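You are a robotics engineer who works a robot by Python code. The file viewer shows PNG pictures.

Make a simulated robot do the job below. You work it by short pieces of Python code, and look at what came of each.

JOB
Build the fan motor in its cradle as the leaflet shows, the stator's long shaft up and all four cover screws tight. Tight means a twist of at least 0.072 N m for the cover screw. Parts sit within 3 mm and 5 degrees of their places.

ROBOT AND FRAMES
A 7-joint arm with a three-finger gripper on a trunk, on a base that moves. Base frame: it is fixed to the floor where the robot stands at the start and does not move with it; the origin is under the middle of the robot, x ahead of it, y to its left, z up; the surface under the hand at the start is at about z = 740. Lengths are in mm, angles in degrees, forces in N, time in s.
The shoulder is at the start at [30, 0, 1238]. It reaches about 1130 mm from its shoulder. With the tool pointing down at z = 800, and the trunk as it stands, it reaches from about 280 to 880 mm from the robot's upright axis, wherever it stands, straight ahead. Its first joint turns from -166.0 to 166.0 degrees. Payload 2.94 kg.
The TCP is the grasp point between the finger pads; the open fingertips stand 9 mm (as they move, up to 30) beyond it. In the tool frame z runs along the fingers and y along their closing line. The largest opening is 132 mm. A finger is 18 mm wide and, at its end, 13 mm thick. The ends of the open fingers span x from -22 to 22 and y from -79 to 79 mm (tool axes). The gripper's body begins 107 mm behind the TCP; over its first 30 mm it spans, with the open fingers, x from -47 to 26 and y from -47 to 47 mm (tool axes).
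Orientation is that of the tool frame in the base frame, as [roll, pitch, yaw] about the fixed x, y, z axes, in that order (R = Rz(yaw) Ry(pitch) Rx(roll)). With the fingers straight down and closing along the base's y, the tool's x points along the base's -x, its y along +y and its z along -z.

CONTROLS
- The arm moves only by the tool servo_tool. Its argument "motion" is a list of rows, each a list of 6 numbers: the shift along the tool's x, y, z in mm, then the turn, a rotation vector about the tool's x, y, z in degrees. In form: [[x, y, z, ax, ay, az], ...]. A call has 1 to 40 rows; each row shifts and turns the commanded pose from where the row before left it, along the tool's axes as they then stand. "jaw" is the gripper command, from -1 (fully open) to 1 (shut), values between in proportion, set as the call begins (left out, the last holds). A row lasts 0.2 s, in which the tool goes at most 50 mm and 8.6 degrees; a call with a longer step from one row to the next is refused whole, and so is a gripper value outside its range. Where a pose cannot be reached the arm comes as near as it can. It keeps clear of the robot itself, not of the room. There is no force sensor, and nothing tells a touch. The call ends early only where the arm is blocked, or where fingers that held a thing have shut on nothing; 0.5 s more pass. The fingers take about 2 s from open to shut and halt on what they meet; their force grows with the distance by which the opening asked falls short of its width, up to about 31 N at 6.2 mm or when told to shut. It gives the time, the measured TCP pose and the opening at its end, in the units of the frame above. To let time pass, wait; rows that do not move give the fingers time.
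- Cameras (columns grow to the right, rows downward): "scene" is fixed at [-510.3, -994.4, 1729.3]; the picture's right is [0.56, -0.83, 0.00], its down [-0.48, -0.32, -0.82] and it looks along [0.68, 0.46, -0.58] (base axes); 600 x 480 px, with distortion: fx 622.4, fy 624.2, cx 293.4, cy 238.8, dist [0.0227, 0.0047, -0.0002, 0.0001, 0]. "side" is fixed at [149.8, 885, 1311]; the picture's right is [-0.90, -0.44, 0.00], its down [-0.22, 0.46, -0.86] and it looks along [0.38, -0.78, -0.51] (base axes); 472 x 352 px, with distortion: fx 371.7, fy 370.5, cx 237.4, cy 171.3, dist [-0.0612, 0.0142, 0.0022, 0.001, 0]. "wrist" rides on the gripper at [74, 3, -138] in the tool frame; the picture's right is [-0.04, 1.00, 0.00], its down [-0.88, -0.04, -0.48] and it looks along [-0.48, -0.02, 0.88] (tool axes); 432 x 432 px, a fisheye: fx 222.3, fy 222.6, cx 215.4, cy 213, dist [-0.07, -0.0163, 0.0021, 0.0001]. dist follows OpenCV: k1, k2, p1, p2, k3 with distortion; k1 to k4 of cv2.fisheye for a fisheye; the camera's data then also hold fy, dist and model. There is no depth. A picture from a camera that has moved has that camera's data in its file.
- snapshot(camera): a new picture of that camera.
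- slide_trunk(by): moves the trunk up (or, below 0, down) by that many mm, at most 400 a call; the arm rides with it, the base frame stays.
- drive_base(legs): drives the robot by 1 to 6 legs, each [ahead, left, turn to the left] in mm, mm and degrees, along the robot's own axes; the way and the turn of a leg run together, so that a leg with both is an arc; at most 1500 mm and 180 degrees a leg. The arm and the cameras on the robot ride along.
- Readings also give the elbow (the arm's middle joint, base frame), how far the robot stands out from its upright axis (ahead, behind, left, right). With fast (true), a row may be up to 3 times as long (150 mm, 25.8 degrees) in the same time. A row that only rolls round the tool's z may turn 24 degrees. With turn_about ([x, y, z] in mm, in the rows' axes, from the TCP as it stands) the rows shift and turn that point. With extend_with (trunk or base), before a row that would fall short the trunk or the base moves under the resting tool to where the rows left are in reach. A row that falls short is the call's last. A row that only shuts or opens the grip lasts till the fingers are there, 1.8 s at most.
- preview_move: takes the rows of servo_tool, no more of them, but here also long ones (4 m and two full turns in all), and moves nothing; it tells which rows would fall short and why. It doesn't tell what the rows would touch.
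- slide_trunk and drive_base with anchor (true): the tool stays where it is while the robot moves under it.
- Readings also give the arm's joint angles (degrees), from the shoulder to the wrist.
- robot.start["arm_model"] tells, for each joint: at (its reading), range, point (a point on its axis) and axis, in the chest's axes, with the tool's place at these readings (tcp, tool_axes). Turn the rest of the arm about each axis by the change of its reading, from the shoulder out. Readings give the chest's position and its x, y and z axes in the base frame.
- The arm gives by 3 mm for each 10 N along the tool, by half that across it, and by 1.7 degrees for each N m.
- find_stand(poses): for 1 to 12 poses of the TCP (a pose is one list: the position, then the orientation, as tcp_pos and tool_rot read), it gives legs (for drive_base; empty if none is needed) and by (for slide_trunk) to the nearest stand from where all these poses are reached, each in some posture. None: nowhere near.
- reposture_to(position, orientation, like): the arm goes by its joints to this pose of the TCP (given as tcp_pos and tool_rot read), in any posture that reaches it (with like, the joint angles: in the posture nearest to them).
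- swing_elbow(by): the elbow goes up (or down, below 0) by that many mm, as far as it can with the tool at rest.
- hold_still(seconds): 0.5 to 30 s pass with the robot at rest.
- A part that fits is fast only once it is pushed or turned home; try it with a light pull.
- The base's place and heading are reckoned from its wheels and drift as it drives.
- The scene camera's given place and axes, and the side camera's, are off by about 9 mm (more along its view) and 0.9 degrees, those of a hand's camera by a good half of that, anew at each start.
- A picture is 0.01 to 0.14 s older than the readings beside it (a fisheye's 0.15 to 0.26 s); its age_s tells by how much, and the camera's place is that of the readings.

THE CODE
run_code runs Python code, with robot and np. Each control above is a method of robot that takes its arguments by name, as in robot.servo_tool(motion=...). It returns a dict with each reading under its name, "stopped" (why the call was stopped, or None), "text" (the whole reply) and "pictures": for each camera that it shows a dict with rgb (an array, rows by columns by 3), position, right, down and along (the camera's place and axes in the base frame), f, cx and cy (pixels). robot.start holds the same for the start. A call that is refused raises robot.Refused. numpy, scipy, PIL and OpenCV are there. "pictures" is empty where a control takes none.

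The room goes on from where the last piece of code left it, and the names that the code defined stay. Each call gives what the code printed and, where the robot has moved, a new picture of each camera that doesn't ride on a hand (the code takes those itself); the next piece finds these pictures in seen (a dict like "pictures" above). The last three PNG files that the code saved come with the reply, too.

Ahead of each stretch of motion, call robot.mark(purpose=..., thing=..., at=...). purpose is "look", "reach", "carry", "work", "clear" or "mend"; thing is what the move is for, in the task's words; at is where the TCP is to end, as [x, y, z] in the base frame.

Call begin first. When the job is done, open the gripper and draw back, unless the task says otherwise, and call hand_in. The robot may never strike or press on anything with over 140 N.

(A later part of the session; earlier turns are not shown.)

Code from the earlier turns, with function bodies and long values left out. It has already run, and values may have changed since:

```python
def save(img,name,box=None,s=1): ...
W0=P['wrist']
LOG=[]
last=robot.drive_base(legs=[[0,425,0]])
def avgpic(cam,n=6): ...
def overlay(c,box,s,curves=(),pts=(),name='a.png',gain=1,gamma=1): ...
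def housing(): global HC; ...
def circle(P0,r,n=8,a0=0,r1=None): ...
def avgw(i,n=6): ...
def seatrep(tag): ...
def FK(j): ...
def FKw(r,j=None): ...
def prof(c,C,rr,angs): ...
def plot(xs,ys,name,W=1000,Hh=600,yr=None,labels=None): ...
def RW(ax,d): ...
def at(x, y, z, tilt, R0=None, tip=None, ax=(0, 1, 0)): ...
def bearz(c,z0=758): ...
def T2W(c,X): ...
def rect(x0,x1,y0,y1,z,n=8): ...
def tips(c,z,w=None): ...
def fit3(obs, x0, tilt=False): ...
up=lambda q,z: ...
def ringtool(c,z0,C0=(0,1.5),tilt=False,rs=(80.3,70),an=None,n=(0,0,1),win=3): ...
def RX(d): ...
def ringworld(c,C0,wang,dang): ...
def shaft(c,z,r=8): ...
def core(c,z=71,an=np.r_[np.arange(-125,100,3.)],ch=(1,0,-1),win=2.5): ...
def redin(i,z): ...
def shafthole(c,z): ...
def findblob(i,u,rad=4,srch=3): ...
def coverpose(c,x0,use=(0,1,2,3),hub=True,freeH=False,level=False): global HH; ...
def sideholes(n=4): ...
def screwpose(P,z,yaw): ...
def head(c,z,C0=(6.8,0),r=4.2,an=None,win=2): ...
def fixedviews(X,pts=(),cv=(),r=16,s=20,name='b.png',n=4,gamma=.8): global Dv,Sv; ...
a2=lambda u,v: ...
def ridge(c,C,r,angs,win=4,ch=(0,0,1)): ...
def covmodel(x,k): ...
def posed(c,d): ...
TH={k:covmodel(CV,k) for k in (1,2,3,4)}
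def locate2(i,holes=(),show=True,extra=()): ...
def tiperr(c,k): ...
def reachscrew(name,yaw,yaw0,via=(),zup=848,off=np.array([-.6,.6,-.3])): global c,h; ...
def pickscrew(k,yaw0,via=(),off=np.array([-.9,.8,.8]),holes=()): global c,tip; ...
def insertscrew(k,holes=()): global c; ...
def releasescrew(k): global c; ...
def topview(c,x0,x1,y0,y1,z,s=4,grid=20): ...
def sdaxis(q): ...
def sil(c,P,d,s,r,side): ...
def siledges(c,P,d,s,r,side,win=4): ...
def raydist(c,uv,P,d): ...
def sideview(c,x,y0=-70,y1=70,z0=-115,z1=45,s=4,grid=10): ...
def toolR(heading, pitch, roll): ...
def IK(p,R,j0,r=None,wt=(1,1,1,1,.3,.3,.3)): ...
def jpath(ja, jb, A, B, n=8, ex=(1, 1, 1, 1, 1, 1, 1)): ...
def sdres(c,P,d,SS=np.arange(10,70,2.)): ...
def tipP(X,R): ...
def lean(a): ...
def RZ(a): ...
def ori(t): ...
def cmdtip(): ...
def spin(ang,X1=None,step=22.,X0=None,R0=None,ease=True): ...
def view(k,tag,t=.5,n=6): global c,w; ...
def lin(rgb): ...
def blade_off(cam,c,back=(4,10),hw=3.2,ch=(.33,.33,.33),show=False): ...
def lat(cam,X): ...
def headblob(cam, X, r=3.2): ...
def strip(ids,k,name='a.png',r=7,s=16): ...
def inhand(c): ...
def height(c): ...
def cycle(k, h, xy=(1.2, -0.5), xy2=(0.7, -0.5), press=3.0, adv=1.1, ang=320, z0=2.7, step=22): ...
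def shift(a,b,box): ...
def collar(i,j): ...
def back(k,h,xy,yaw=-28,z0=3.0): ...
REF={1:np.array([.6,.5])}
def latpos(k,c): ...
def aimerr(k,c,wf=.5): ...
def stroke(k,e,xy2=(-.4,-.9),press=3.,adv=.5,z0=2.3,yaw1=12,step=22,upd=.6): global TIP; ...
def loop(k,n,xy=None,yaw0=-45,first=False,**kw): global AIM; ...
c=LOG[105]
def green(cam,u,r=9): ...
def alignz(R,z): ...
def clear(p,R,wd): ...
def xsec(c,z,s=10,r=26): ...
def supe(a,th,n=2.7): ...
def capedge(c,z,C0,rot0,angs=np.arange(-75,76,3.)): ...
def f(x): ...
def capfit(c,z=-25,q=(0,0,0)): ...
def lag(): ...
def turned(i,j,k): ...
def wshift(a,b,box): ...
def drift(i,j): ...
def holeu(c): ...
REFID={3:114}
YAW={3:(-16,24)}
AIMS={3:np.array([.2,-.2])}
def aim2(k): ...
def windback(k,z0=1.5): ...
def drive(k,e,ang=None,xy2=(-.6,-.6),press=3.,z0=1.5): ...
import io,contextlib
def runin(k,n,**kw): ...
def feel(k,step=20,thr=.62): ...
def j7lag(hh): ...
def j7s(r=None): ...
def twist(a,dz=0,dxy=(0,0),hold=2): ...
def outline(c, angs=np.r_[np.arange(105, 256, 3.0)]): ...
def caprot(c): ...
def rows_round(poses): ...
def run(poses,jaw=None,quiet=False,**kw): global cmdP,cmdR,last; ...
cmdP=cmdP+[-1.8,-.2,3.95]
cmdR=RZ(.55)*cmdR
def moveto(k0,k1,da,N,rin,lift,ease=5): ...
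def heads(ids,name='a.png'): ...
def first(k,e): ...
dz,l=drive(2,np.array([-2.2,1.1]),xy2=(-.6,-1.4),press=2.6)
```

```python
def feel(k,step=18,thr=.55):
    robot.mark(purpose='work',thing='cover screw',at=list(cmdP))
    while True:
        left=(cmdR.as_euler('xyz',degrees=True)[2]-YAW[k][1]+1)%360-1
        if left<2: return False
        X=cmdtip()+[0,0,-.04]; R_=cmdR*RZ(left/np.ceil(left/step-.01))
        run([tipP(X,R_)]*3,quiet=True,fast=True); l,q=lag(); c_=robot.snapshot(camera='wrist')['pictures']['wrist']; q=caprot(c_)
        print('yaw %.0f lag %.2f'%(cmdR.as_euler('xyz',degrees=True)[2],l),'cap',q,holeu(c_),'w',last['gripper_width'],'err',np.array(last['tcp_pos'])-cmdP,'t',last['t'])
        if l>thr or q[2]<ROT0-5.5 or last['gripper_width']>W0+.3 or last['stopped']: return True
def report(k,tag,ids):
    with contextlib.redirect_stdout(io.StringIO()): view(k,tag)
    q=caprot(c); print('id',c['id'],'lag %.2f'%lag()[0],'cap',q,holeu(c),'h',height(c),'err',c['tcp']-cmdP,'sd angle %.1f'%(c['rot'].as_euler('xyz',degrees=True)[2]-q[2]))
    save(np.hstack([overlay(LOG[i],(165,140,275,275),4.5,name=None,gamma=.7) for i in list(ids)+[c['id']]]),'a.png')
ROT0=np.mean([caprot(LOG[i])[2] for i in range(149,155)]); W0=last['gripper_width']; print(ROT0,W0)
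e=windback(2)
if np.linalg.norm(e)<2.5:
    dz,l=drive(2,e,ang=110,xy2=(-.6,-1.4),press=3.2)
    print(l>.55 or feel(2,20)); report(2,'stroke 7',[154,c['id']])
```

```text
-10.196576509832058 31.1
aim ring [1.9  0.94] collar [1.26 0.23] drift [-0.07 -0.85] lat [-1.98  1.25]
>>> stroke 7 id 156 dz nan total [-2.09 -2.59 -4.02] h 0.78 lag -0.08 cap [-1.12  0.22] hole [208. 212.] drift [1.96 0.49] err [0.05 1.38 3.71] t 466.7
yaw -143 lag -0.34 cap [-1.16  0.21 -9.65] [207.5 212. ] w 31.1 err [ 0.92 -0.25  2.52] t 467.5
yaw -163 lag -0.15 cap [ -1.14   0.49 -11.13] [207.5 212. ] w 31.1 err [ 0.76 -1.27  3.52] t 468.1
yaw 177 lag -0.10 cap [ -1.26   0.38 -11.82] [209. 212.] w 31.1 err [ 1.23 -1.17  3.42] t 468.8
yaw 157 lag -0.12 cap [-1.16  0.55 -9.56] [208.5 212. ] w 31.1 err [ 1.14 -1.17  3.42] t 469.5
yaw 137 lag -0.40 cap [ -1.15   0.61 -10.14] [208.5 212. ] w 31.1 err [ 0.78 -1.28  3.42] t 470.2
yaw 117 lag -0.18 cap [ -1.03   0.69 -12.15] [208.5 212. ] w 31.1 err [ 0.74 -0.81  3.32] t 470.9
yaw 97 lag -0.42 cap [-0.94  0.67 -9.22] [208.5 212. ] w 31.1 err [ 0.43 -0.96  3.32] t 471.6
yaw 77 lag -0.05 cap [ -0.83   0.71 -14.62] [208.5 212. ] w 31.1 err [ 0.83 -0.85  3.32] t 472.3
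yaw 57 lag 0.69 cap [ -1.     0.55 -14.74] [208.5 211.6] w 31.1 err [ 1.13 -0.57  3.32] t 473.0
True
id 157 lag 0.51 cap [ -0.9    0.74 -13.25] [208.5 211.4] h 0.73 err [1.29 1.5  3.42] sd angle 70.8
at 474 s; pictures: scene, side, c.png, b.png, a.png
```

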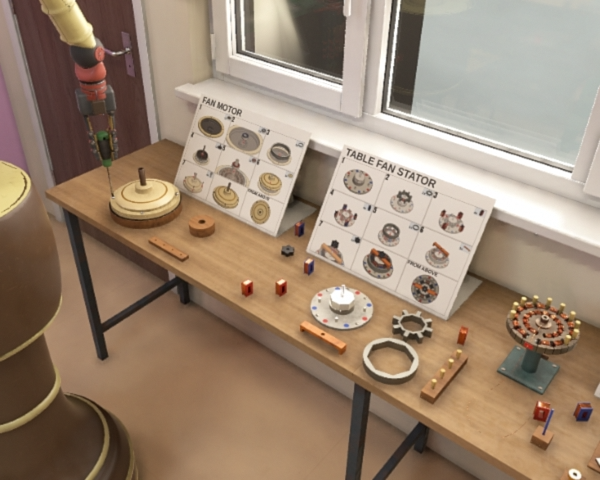

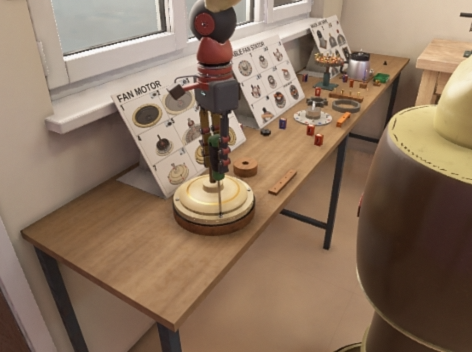

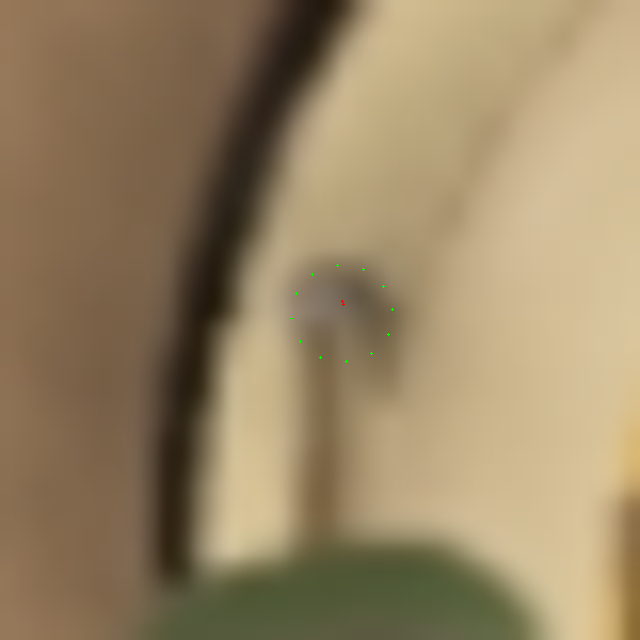

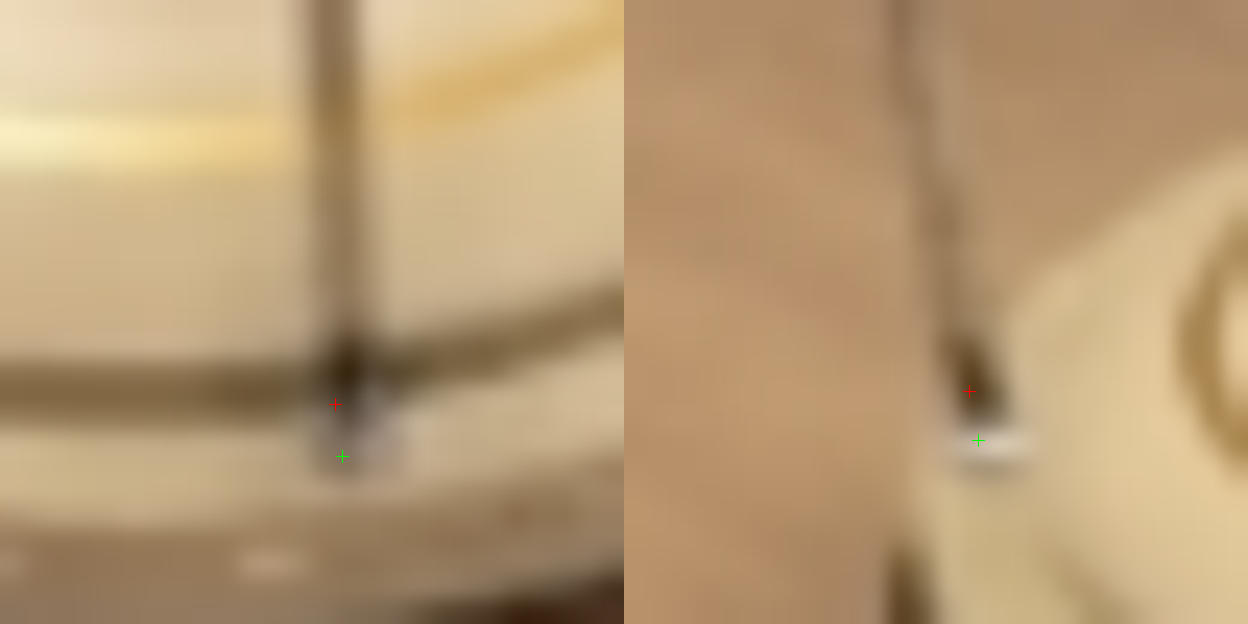

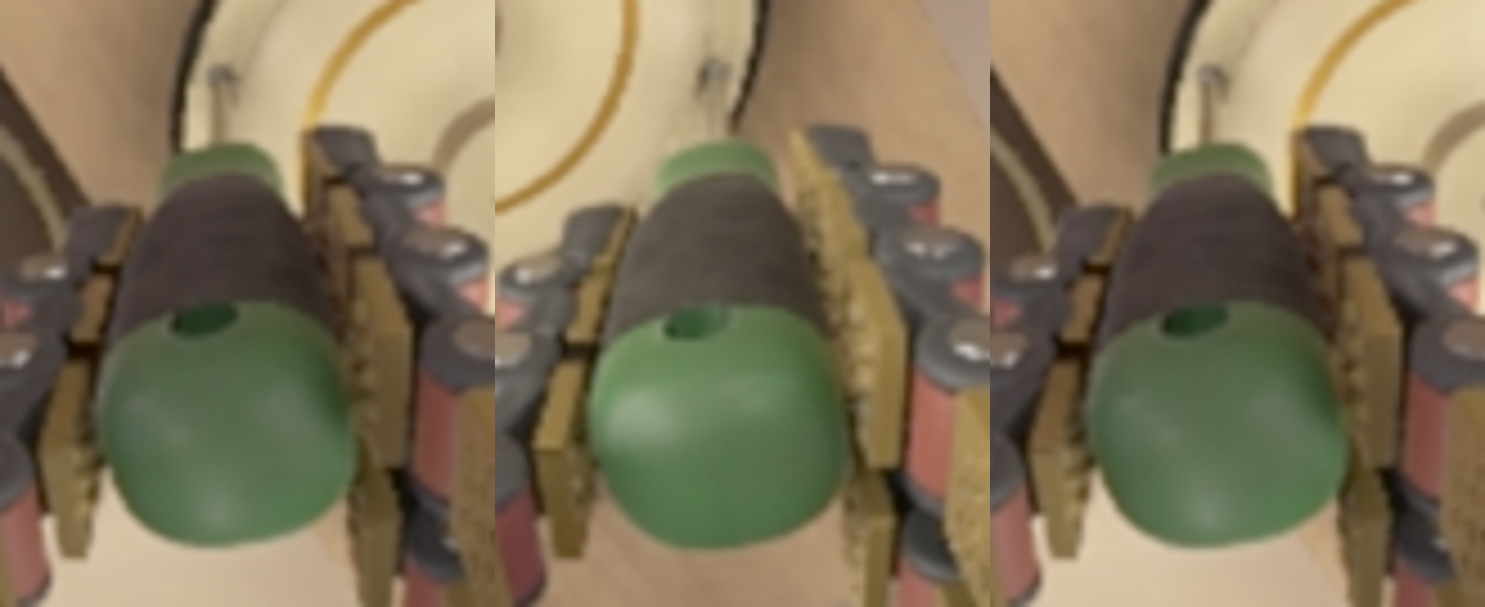

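```python
robot.mark(purpose='work',thing='cover screw',at=list(cmdP))
twist(8); report(2,'snug 2',[154,157]); print(collar(144,157),collar(144,c['id']))
```

```text
yaw 49 lag 0.48 j7 0.30 cap [-0.8   0.59 -7.83] w 31.1 err [ 0.73 -0.87  3.32] t 474.2
id 158 lag 0.26 cap [ -0.92   0.88 -13.27] [209.5 211. ] h 0.7 err [0.88 1.4  3.52] sd angle 62.5
(array([-0.26, -0.12, -3.7 ]), [array([-0., -0.]), array([-0.,  0.])]) (array([-0.6 , -0.16, -3.96]), [array([-0., -0.]), array([-0.,  0.])])
at 475 s; pictures: scene, side, c.png, b.png, a.png
```

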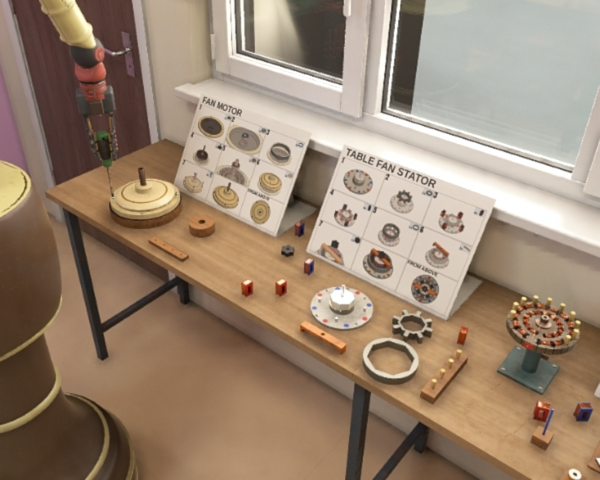

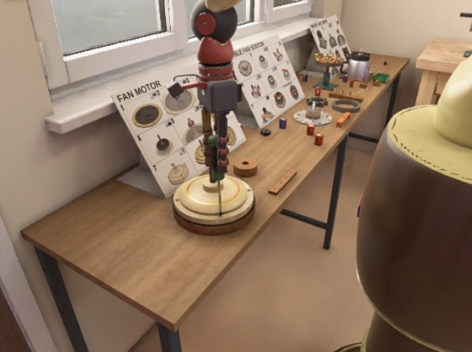

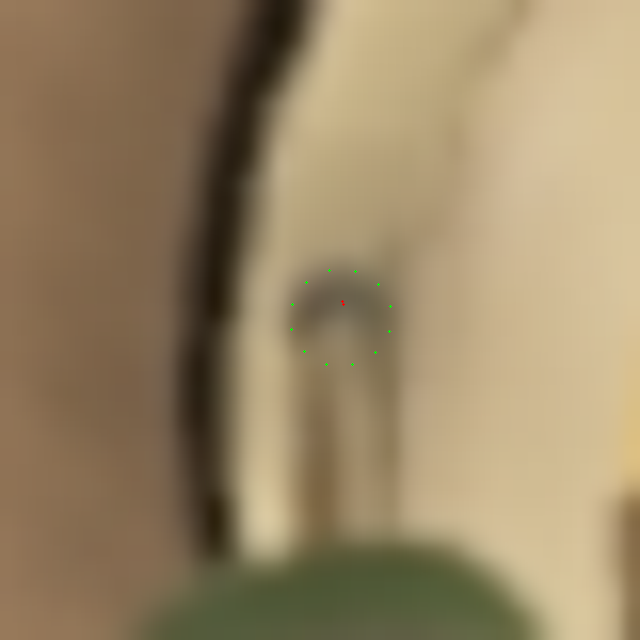

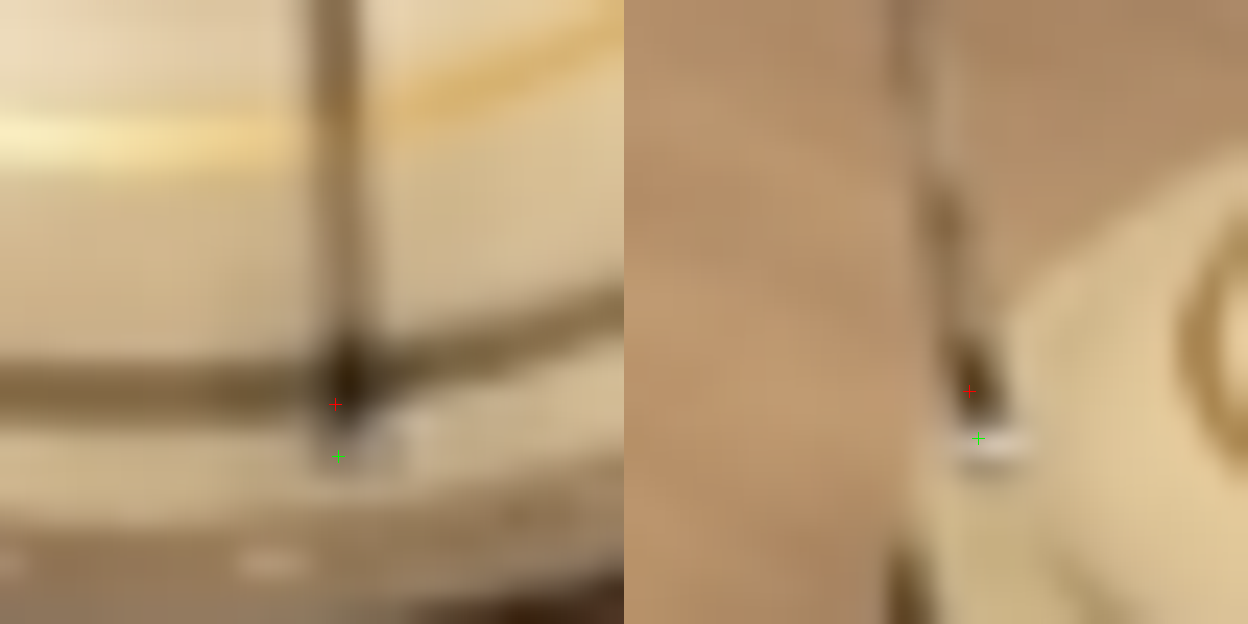

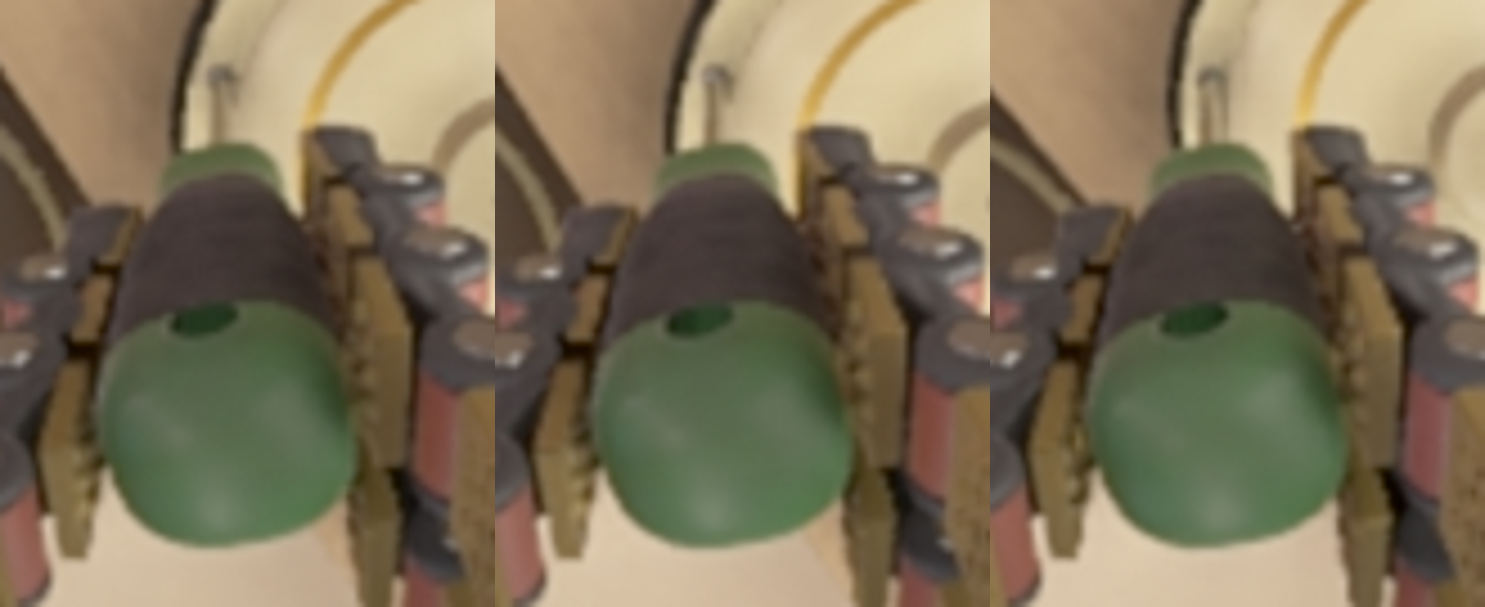

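```python
def snug(k,n,step=7):
    q0=caprot(avgpic('wrist',3)); u0=holeu(avgpic('wrist',3))
    for i in range(n):
        if last['joint angles'][6]+step>169.5: print('joint 7 at end'); break
        twist(step,hold=3); l=lag()[0]; c_=avgpic('wrist',3); q=caprot(c_); u=holeu(c_); print('    ',q,u)
        if l>.95 or (q[2]<q0[2]-2.5 and u[0]<u0[0]-1) or u[0]<u0[0]-2.4: break
snug(2,4); report(2,'snug 2',[157,158]); print(collar(144,c['id']))
```

```text
yaw 42 lag 0.63 j7 0.50 cap [-0.59  0.72 -8.9 ] w 31.1 err [ 1.23 -0.57  3.32] t 475.6
     [ -0.66   0.84 -11.01] [210.5 210. ]
yaw 35 lag 0.72 j7 0.60 cap [-0.62  0.84 -7.07] w 31.1 err [ 1.33 -0.57  3.32] t 476.5
     [ -0.68   0.9  -10.18] [211.5 210. ]
yaw 28 lag 0.76 j7 0.60 cap [-0.56  0.97 -6.63] w 31.1 err [ 1.63 -0.57  3.22] t 477.4
     [-0.58  0.94 -8.32] [211. 210.]
yaw 21 lag 1.01 j7 0.90 cap [-0.54  0.87 -6.55] w 31.1 err [ 1.43 -0.67  3.22] t 478.3
     [ -0.52   0.95 -13.19] [211. 210.]
id 159 lag 0.79 cap [ -0.52   0.93 -12.36] [211. 210.] h 0.23 err [1.43 1.75 3.11] sd angle 34.1
(array([-0.72,  0.69, -4.36]), [array([0. , 0.1]), array([ 0., -0.])])
at 479 s; pictures: scene, side, c.png, b.png, a.png
```

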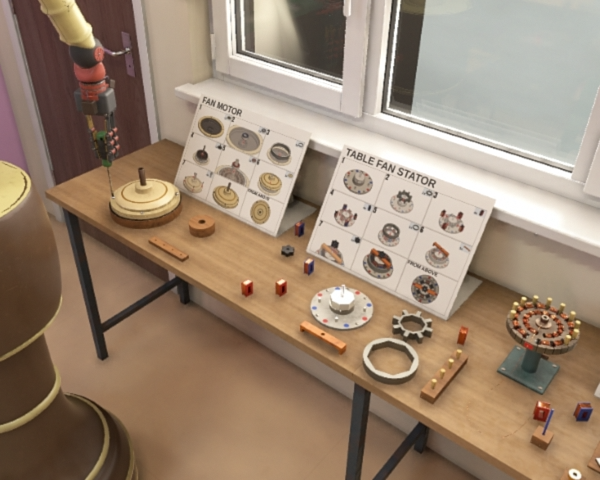

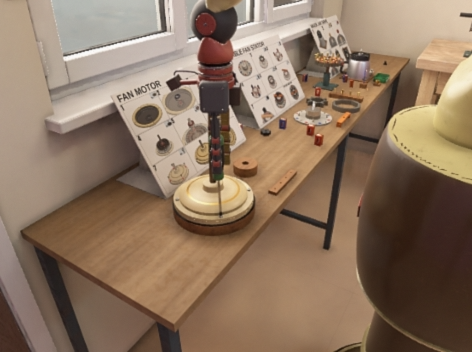

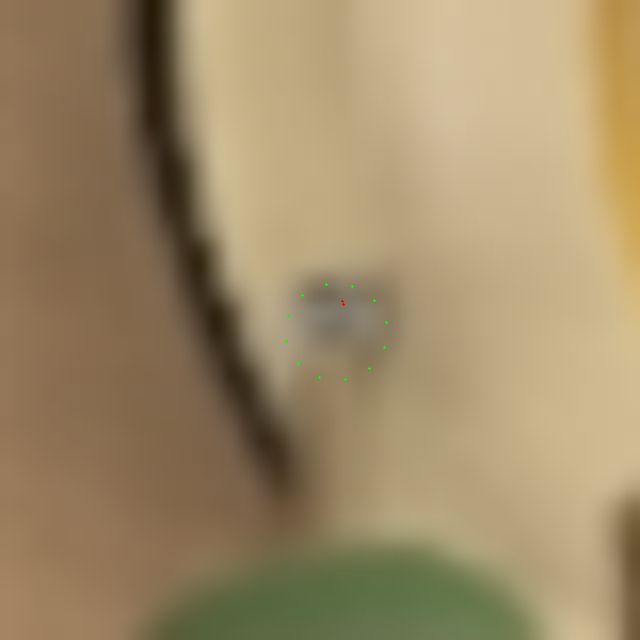

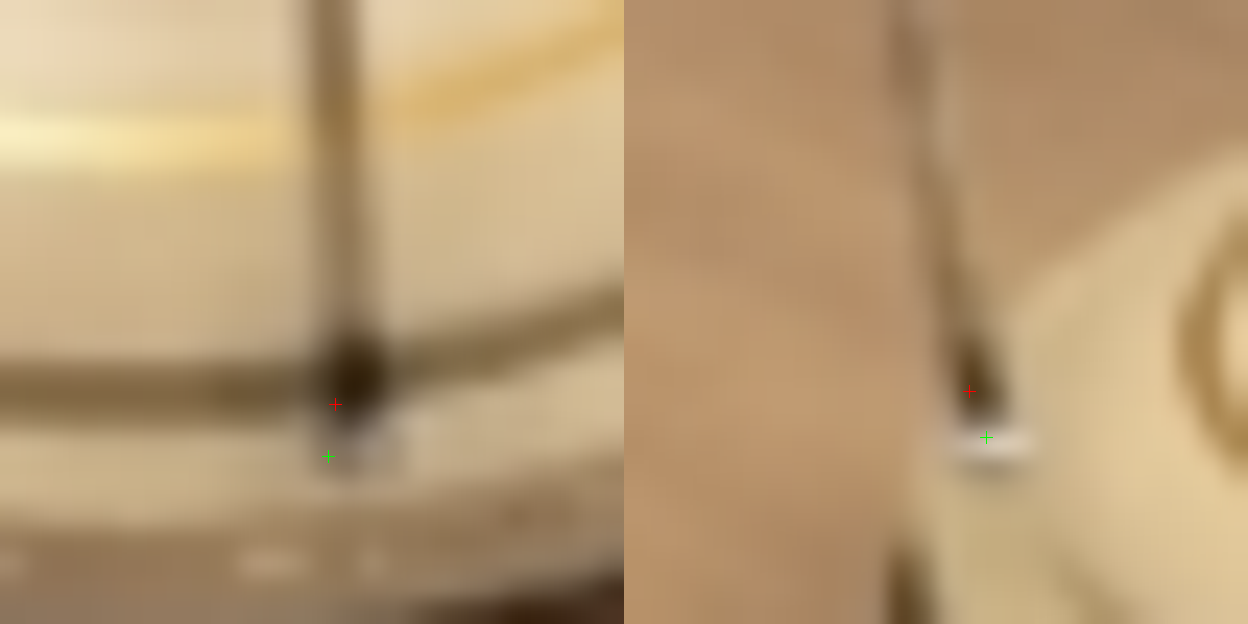

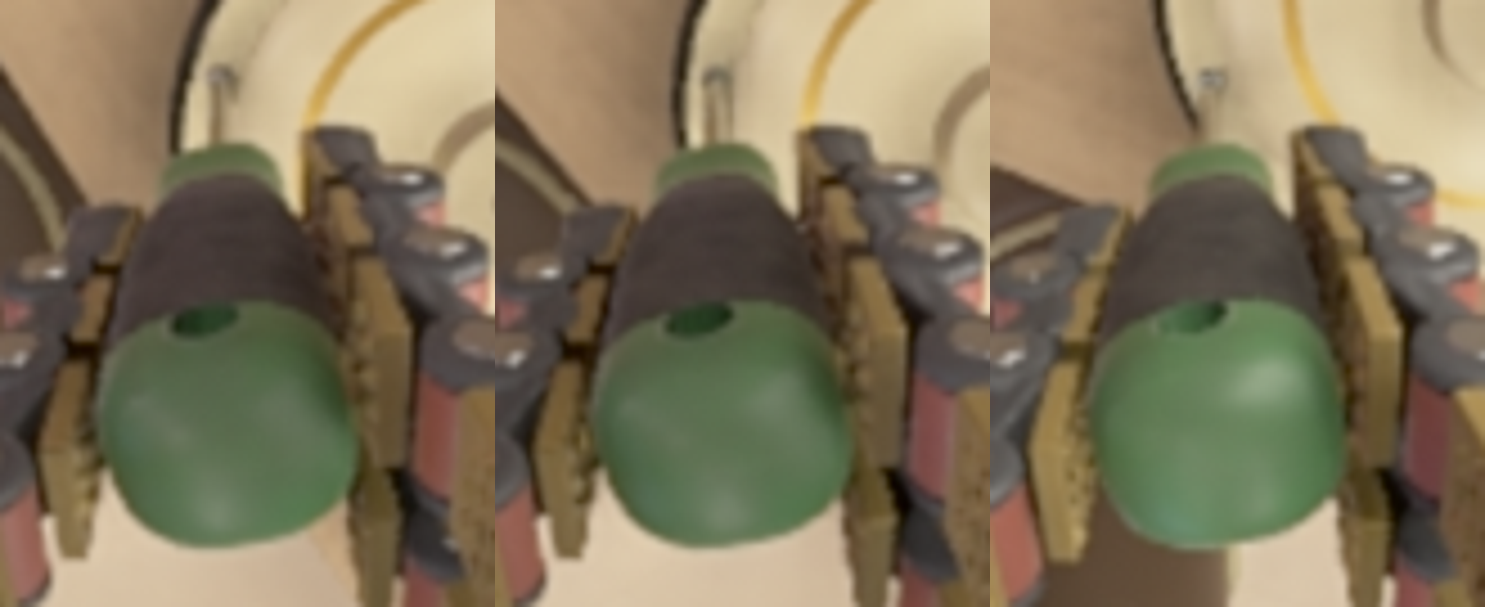

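```python
REF[2]=np.mean([latpos(2,LOG[i]) for i in (144,146,148,150,152)],0); print(REF[2],[latpos(2,LOG[i]) for i in (154,156,157,159)])
X=cmdtip(); zu=TH[2][2]+5.3
ps=[tipP([X[0],X[1],(X[2]+zu)/2],cmdR*RZ(-3)),tipP([X[0],X[1],zu],cmdR*RZ(-4))]+spin(-96,np.r_[TH[2][:2]+[-.6,-.9],zu],step=24,X0=[X[0],X[1],zu],R0=cmdR*RZ(-4))
robot.mark(purpose='work',thing='cover screw',at=list(ps[-1][0]))
run(ps,fast=True); view(2,'quarter back'); e=aimerr(2,c,.7); print(e); strip([152,157,159,160],2)
```

```text
[0.99 0.38] [array([0.39, 0.78]), array([ 1.07, -0.27]), array([0.64, 0.51]), array([1.92, 0.15])]
t 480.8 n 7 tcp [492.6, 284.2, 948.0] [179.8, 0.0, 120.8] err [0.34 0.46 0.62] [ 0.1  -0.17 -0.2 ] w 31.1 j [-8.4, 10.9, 40.0, 103.1, 0.1, 25.5, 67.0]  
snap 160 quarter back [493.07 283.77 946.74] [179.65   0.04 120.7 ] read ([492.5, 284.2, 948.0], [179.8, 0.0, 120.8]) w 31.1
loc 160 [492.55 284.74 947.17] corr [-0.24  0.75 -0.2   0.01  0.01  0.  ] -cmd [ 0.29  1.   -0.2 ] n 1 res 0.57
tip-hole [0.61 0.49 5.1 ] tip-cmd [ 1.17  1.43 -0.2 ] cmdtip-hole [-0.56 -0.94  5.3 ]
aim wrist [0.61 0.49] fixed [1.58 0.34]
[1.29 0.38]
at 481 s; pictures: scene, side, c.png, b.png, a.png
```

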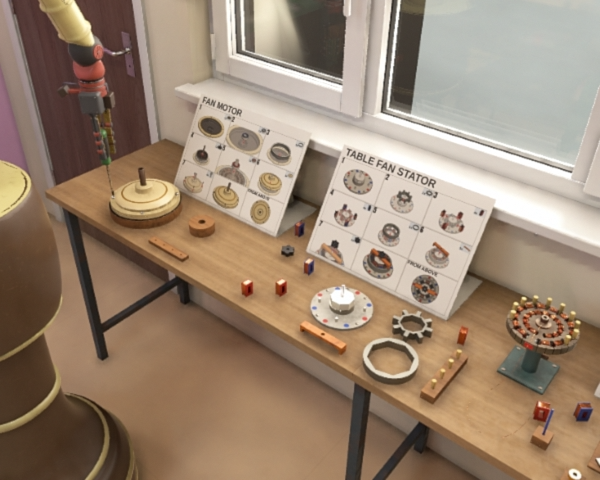

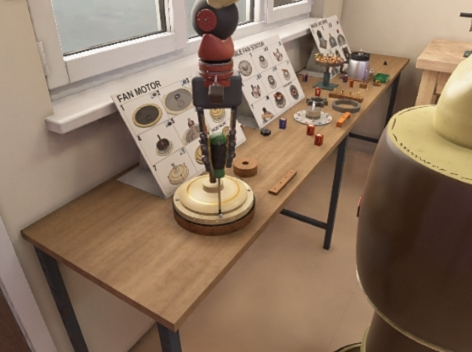

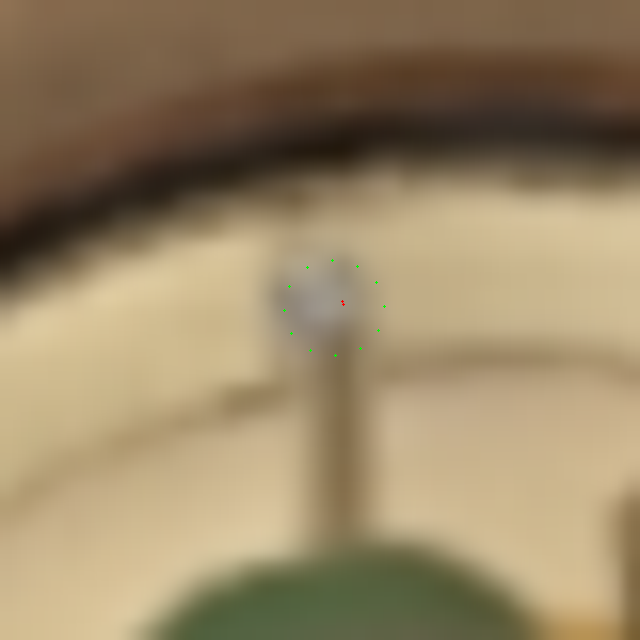

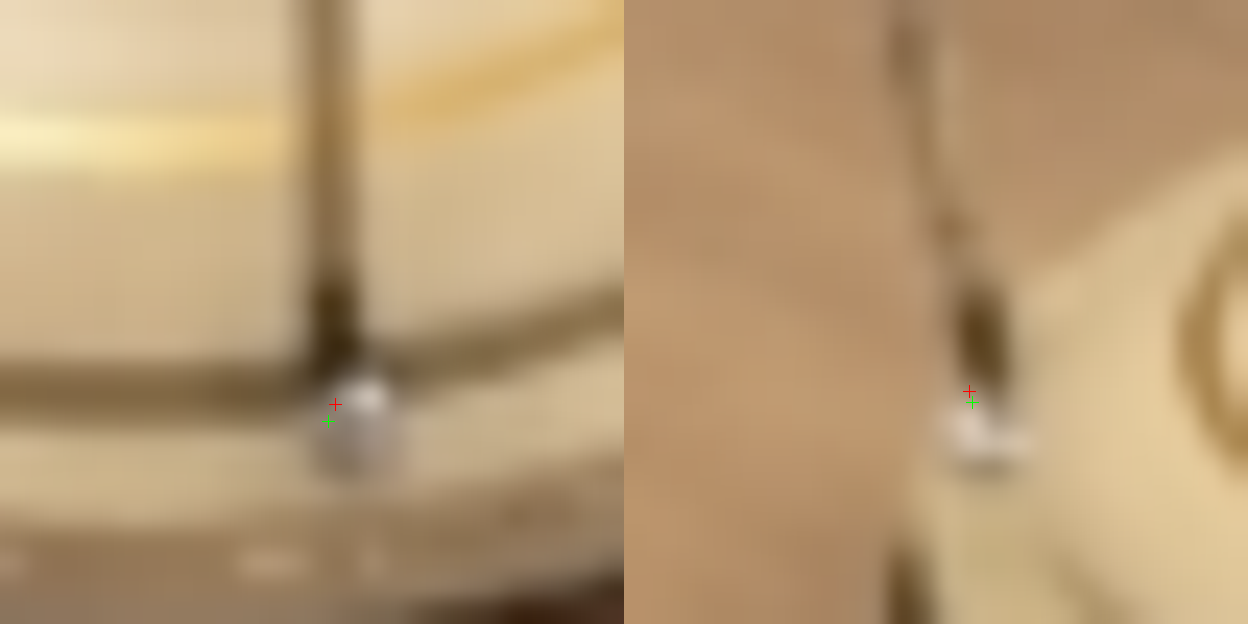

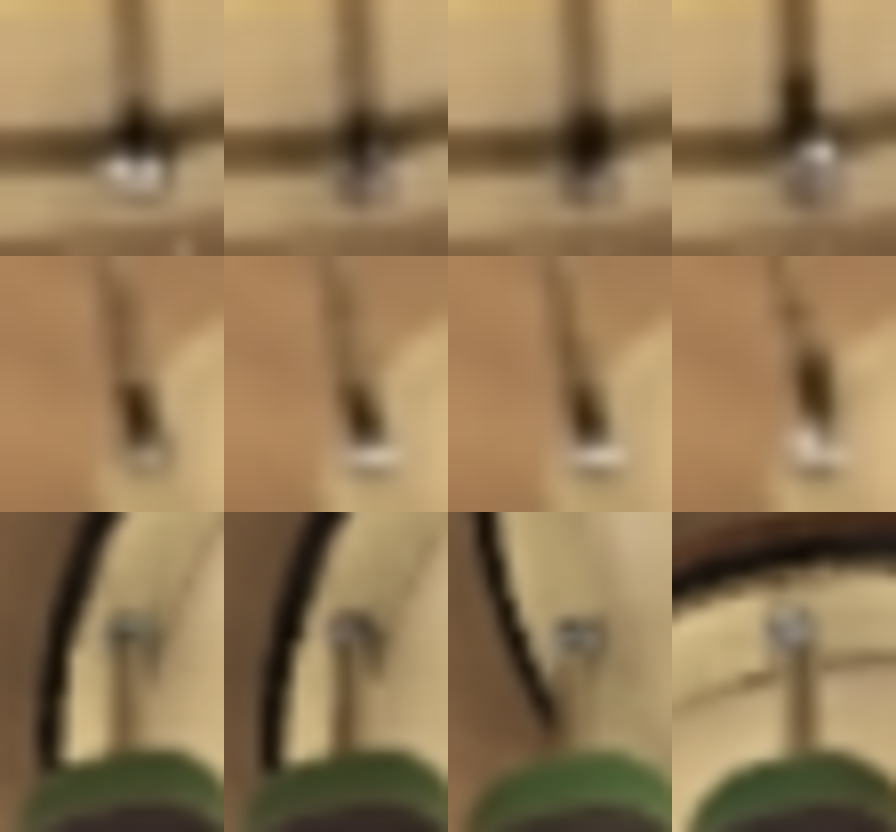

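```python
X=cmdtip(); A=X[:2]-[1.6,.4]; Hk=TH[2]; R_=cmdR; B=Hk[:2]+[-1.,-1.4]
robot.mark(purpose='work',thing='cover screw',at=list(tipP(np.r_[B,Hk[2]-3.8],R_)[0]))
run([tipP(np.r_[A,X[2]-.4],R_),tipP(np.r_[A,X[2]-2.5],R_),tipP(np.r_[A,X[2]-5.5],R_),tipP(np.r_[(A+B)/2,Hk[2]-3],R_*RZ(3)),tipP(np.r_[B,Hk[2]-3.8],R_*RZ(10))]); print(lag()[0])
report(2,'in again',[159,160])
snug(2,5,step=8); report(2,'snug 2',[160,161])
```

```text
t 482.6 n 5 tcp [492.9, 283.8, 941.8] [-179.5, -0.4, 111.7] err [1.1  0.48 3.52] [0.19 0.61 0.7 ] w 31.1 j [-8.2, 12.1, 40.1, 102.2, 0.8, 25.9, 75.3]  
0.6983151237900932
id 161 lag 0.69 cap [ -0.34   0.65 -15.98] [208.5 211. ] h nan err [0.37 1.73 3.01] sd angle 127.7
yaw 103 lag 1.21 j7 0.50 cap [ -1.2    0.67 -11.08] w 31.1 err [1.4  0.68 3.12] t 483.9
     [ -1.05   0.91 -15.  ] [208.5 212. ]
id 162 lag 1.07 cap [ -1.08   0.89 -14.85] [208.5 212. ] h nan err [0.76 1.57 3.03] sd angle 118.9
at 484 s; pictures: scene, side, c.png, b.png, a.png
```

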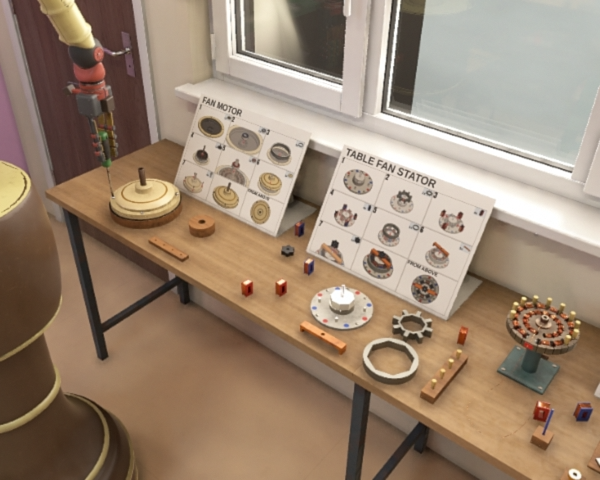

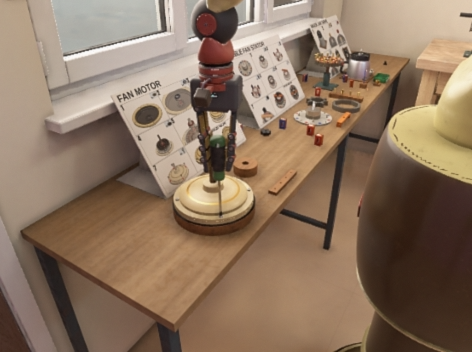

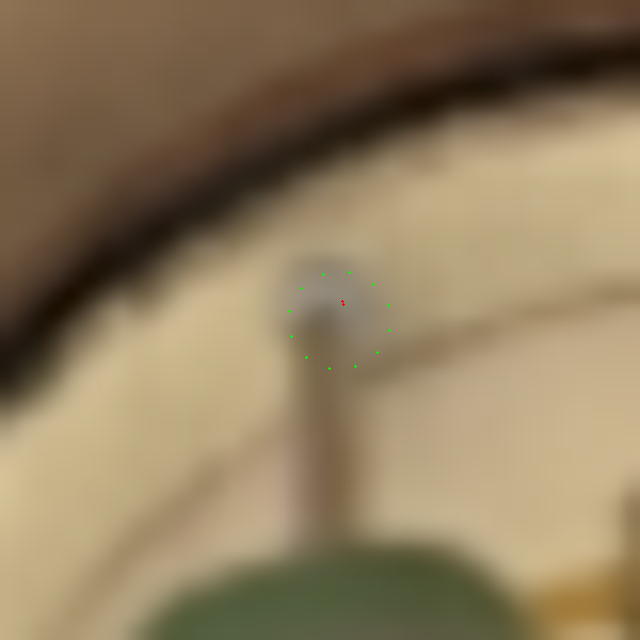

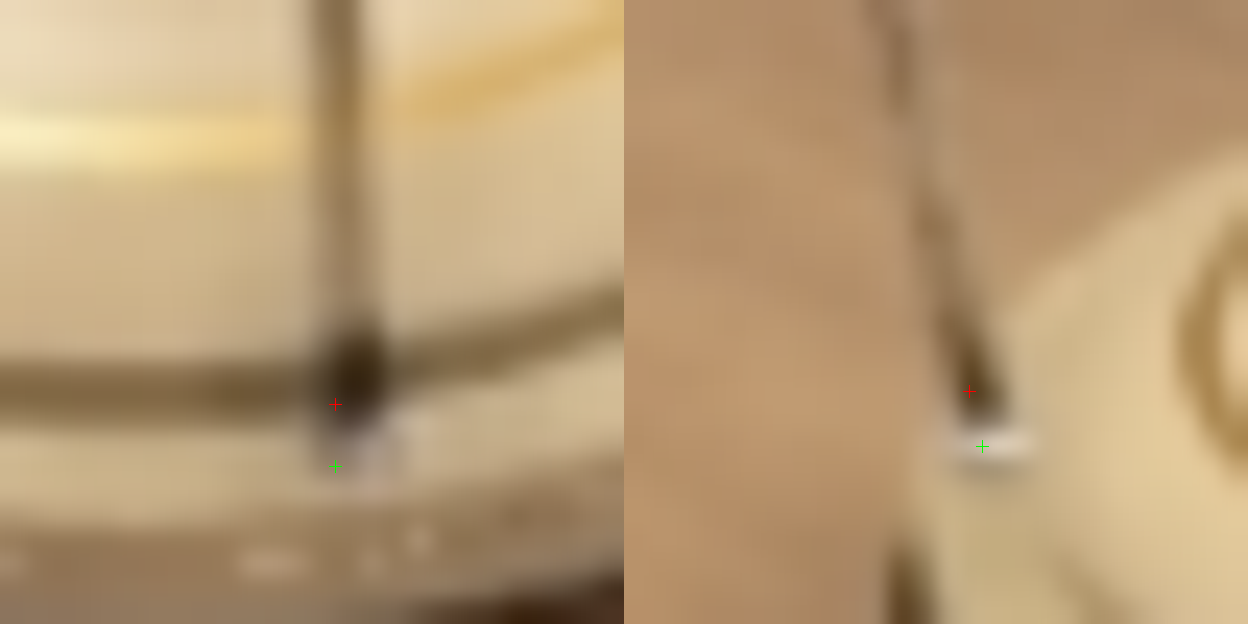

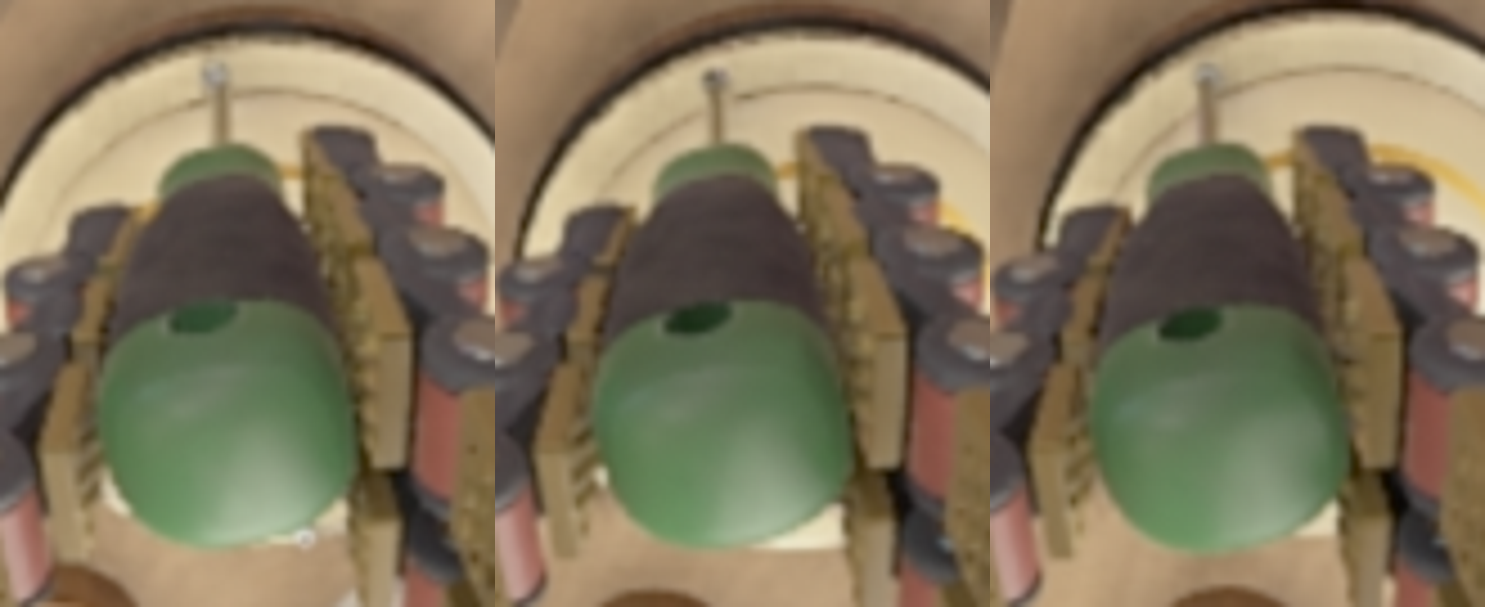

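```python
DONE=[1,2,3]; TH[4]=TH[4]+[.5,.6,0]; YAW[4]=(-28,42); TIP=np.array([0,-.2,160.7])
moveto(2,4,180,15,32,34,ease=4)
report_=view(4,'over 4',t=.5); print(latpos(4,c))
```

```text
779.0 91.0 | 783.0 91.0 | 790.0 91.0 | 799.0 91.0 | 806.0 89.0 | 812.0 84.0 | 817.0 78.0 | 821.0 70.0 | 824.0 64.0 | 825.0 60.0 | 825.0 61.0 | 825.0 65.0 | 823.0 72.0 | 819.0 79.0 | 815.0 86.0 | 810.0 90.0 | 803.0 91.0 | 793.0 91.0 | 225.00111111111107 every row is in reach
t 489.1 n 18 tcp [608.9, 141.5, 953.9] [-179.9, 0.0, -28.3] err [ 2.33 -0.54  0.02] [ 0.09 -0.05 -0.3 ] w 31.1 j [7.3, 23.3, 33.8, 86.7, 0.3, 35.8, -159.7]  
snap 163 over 4 [609.39 141.95 955.24] [-179.85   -0.13  -28.26] read ([608.8, 141.5, 953.8], [-179.9, -0.1, -28.3]) w 31.1
loc 163 [608.2  141.7  954.72] corr [-0.9  -0.02  0.2   0.01  0.02  0.01] -cmd [ 1.62 -0.34  0.84] n 38 res 0.05
tip-hole [ 2.08 -0.48 12.85] tip-cmd [ 2.09 -0.13  0.85] cmdtip-hole [-0.01 -0.35 12.  ]
-0.2809197702487373 [-1.3   1.04 -9.44] 14.02 lat [-2.16  2.91]
snap 164 over 4 [609.48 141.95 955.24] [-179.85   -0.13  -28.27] read ([608.8, 141.5, 953.8], [-179.9, -0.1, -28.3]) w 31.1
loc 164 [608.16 141.67 954.72] corr [-0.98 -0.06  0.2   0.    0.02  0.01] -cmd [ 1.59 -0.36  0.84] n 38 res 0.06
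tip-hole [ 2.04 -0.51 12.84] tip-cmd [ 2.05 -0.16  0.84] cmdtip-hole [-0.01 -0.35 12.  ]
[-2.16  2.95]
at 490 s; pictures: scene, side, a.png, c.png, b.png
```

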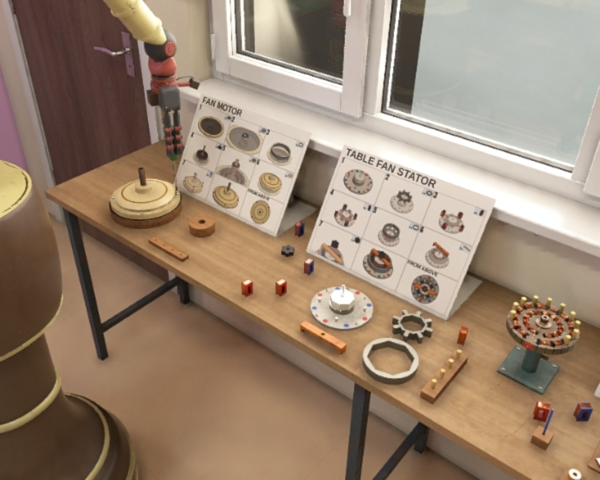

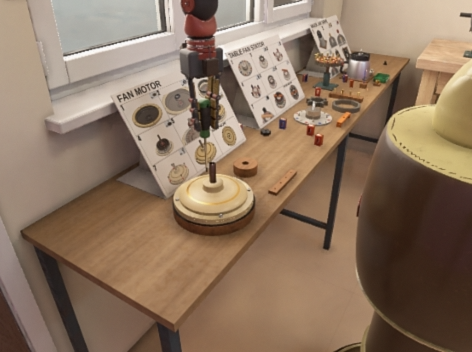

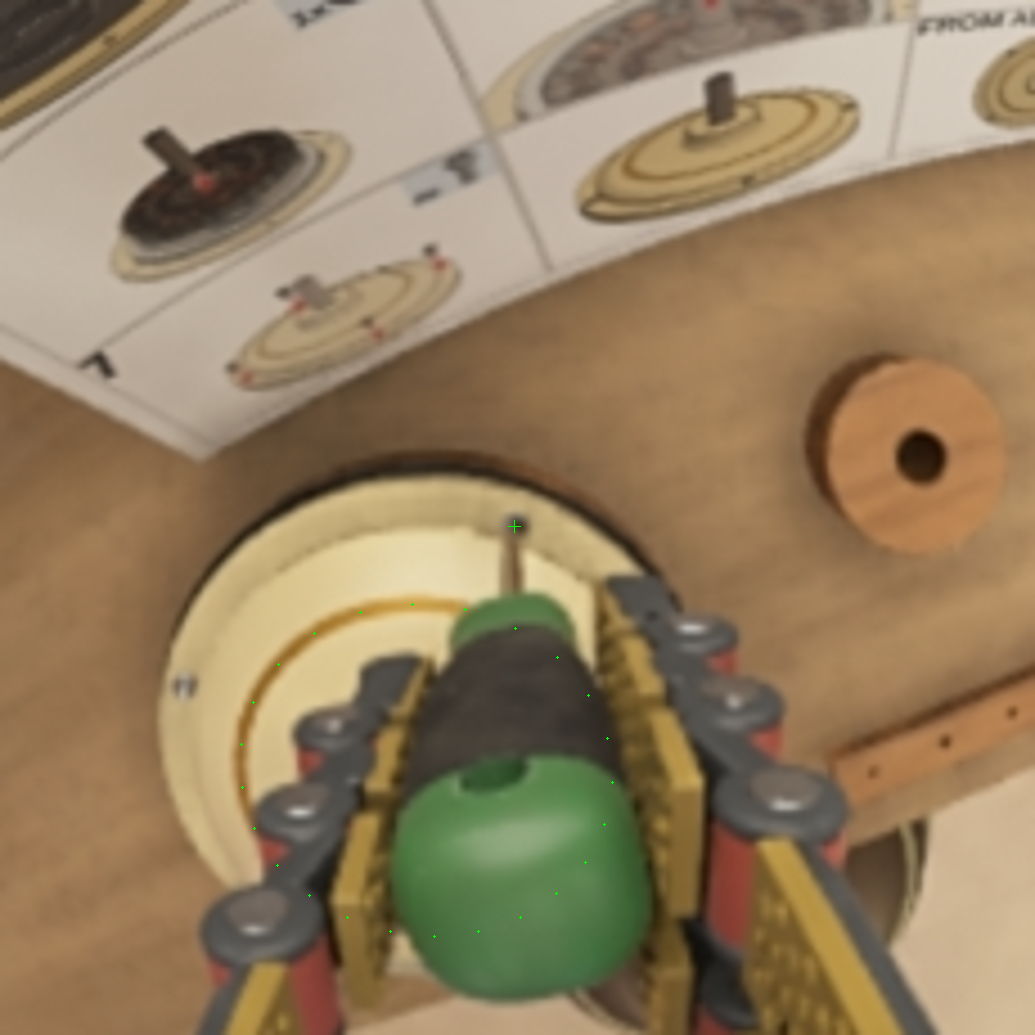

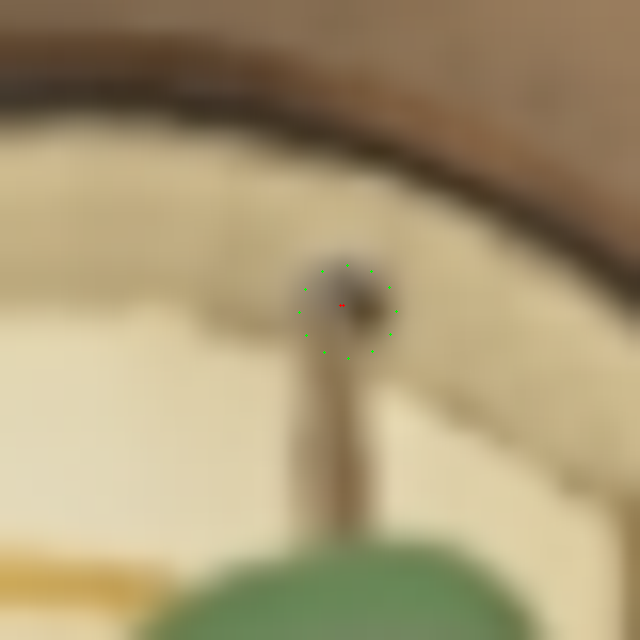

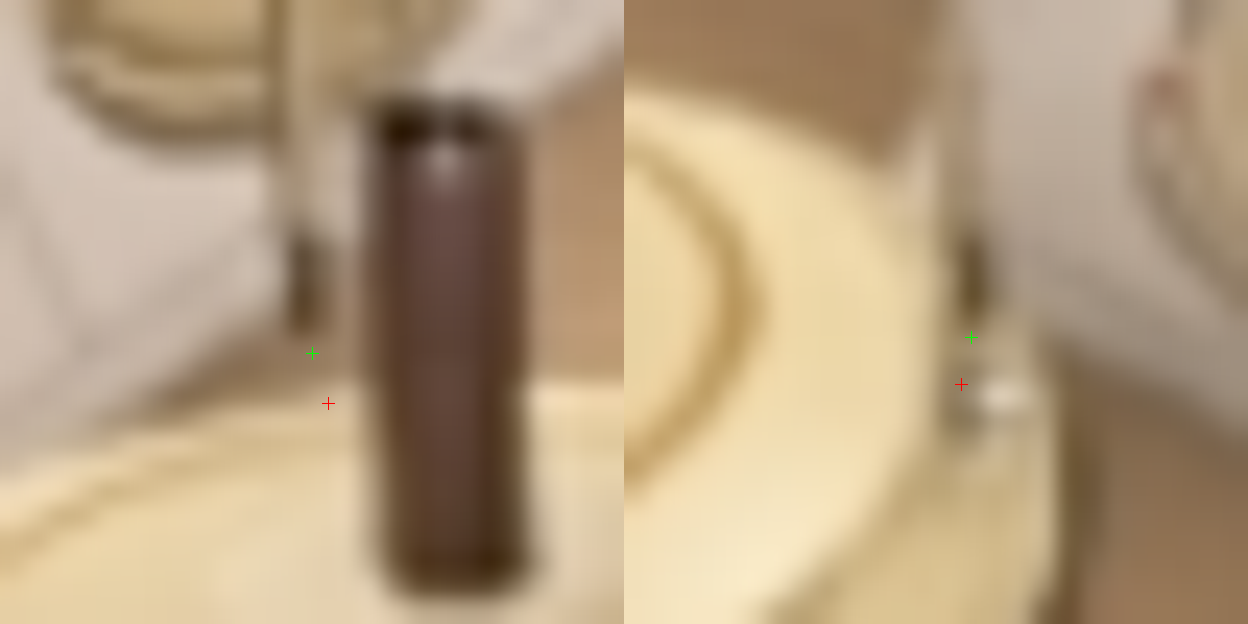

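```python
k=4; X=cmdtip(); Hk=TH[k]; A=X[:2]-[2.0,.7]
robot.mark(purpose='work',thing='cover screw',at=list(tipP([A[0],A[1],Hk[2]+3],cmdR)[0]))
run([tipP([A[0],A[1],Hk[2]+z],cmdR) for z in (11.5,9,5.5,3)]); view(k,'engaged'); print(height(c),lag()[0],latpos(k,c),collar(c['id']-1,c['id'])); REFID[k]=c['id']; AIMS[k]=A-Hk[:2]
strip([164,165],4)
```

```text
t 491.2 n 4 tcp [606.4, 140.8, 946.1] [-179.8, -0.1, -28.3] err [ 1.81 -0.48  1.22] [ 0.13 -0.18 -0.3 ] w 31.1 j [7.4, 23.7, 34.2, 86.7, 0.4, 34.8, -159.9]  
snap 165 engaged [606.69 141.88 946.58] [-179.81   -0.18  -28.35] read ([606.2, 140.7, 946.1], [-179.8, -0.1, -28.3]) w 31.1
loc 165 [605.91 141.27 946.48] corr [-0.54 -0.02  0.13  0.    0.01  0.01] -cmd [ 1.32 -0.01  1.6 ] n 41 res 0.06
tip-hole [-0.02 -0.87  4.6 ] tip-cmd [1.98 0.23 1.6 ] cmdtip-hole [-2.   -1.11  3.  ]
5.38 -0.32176972176384677 [-1.3   1.75] (array([-1.98, -0.45, -8.59]), [array([-0., -0.]), array([-0.,  0.])])
at 492 s; pictures: scene, side, c.png, b.png, a.png
```

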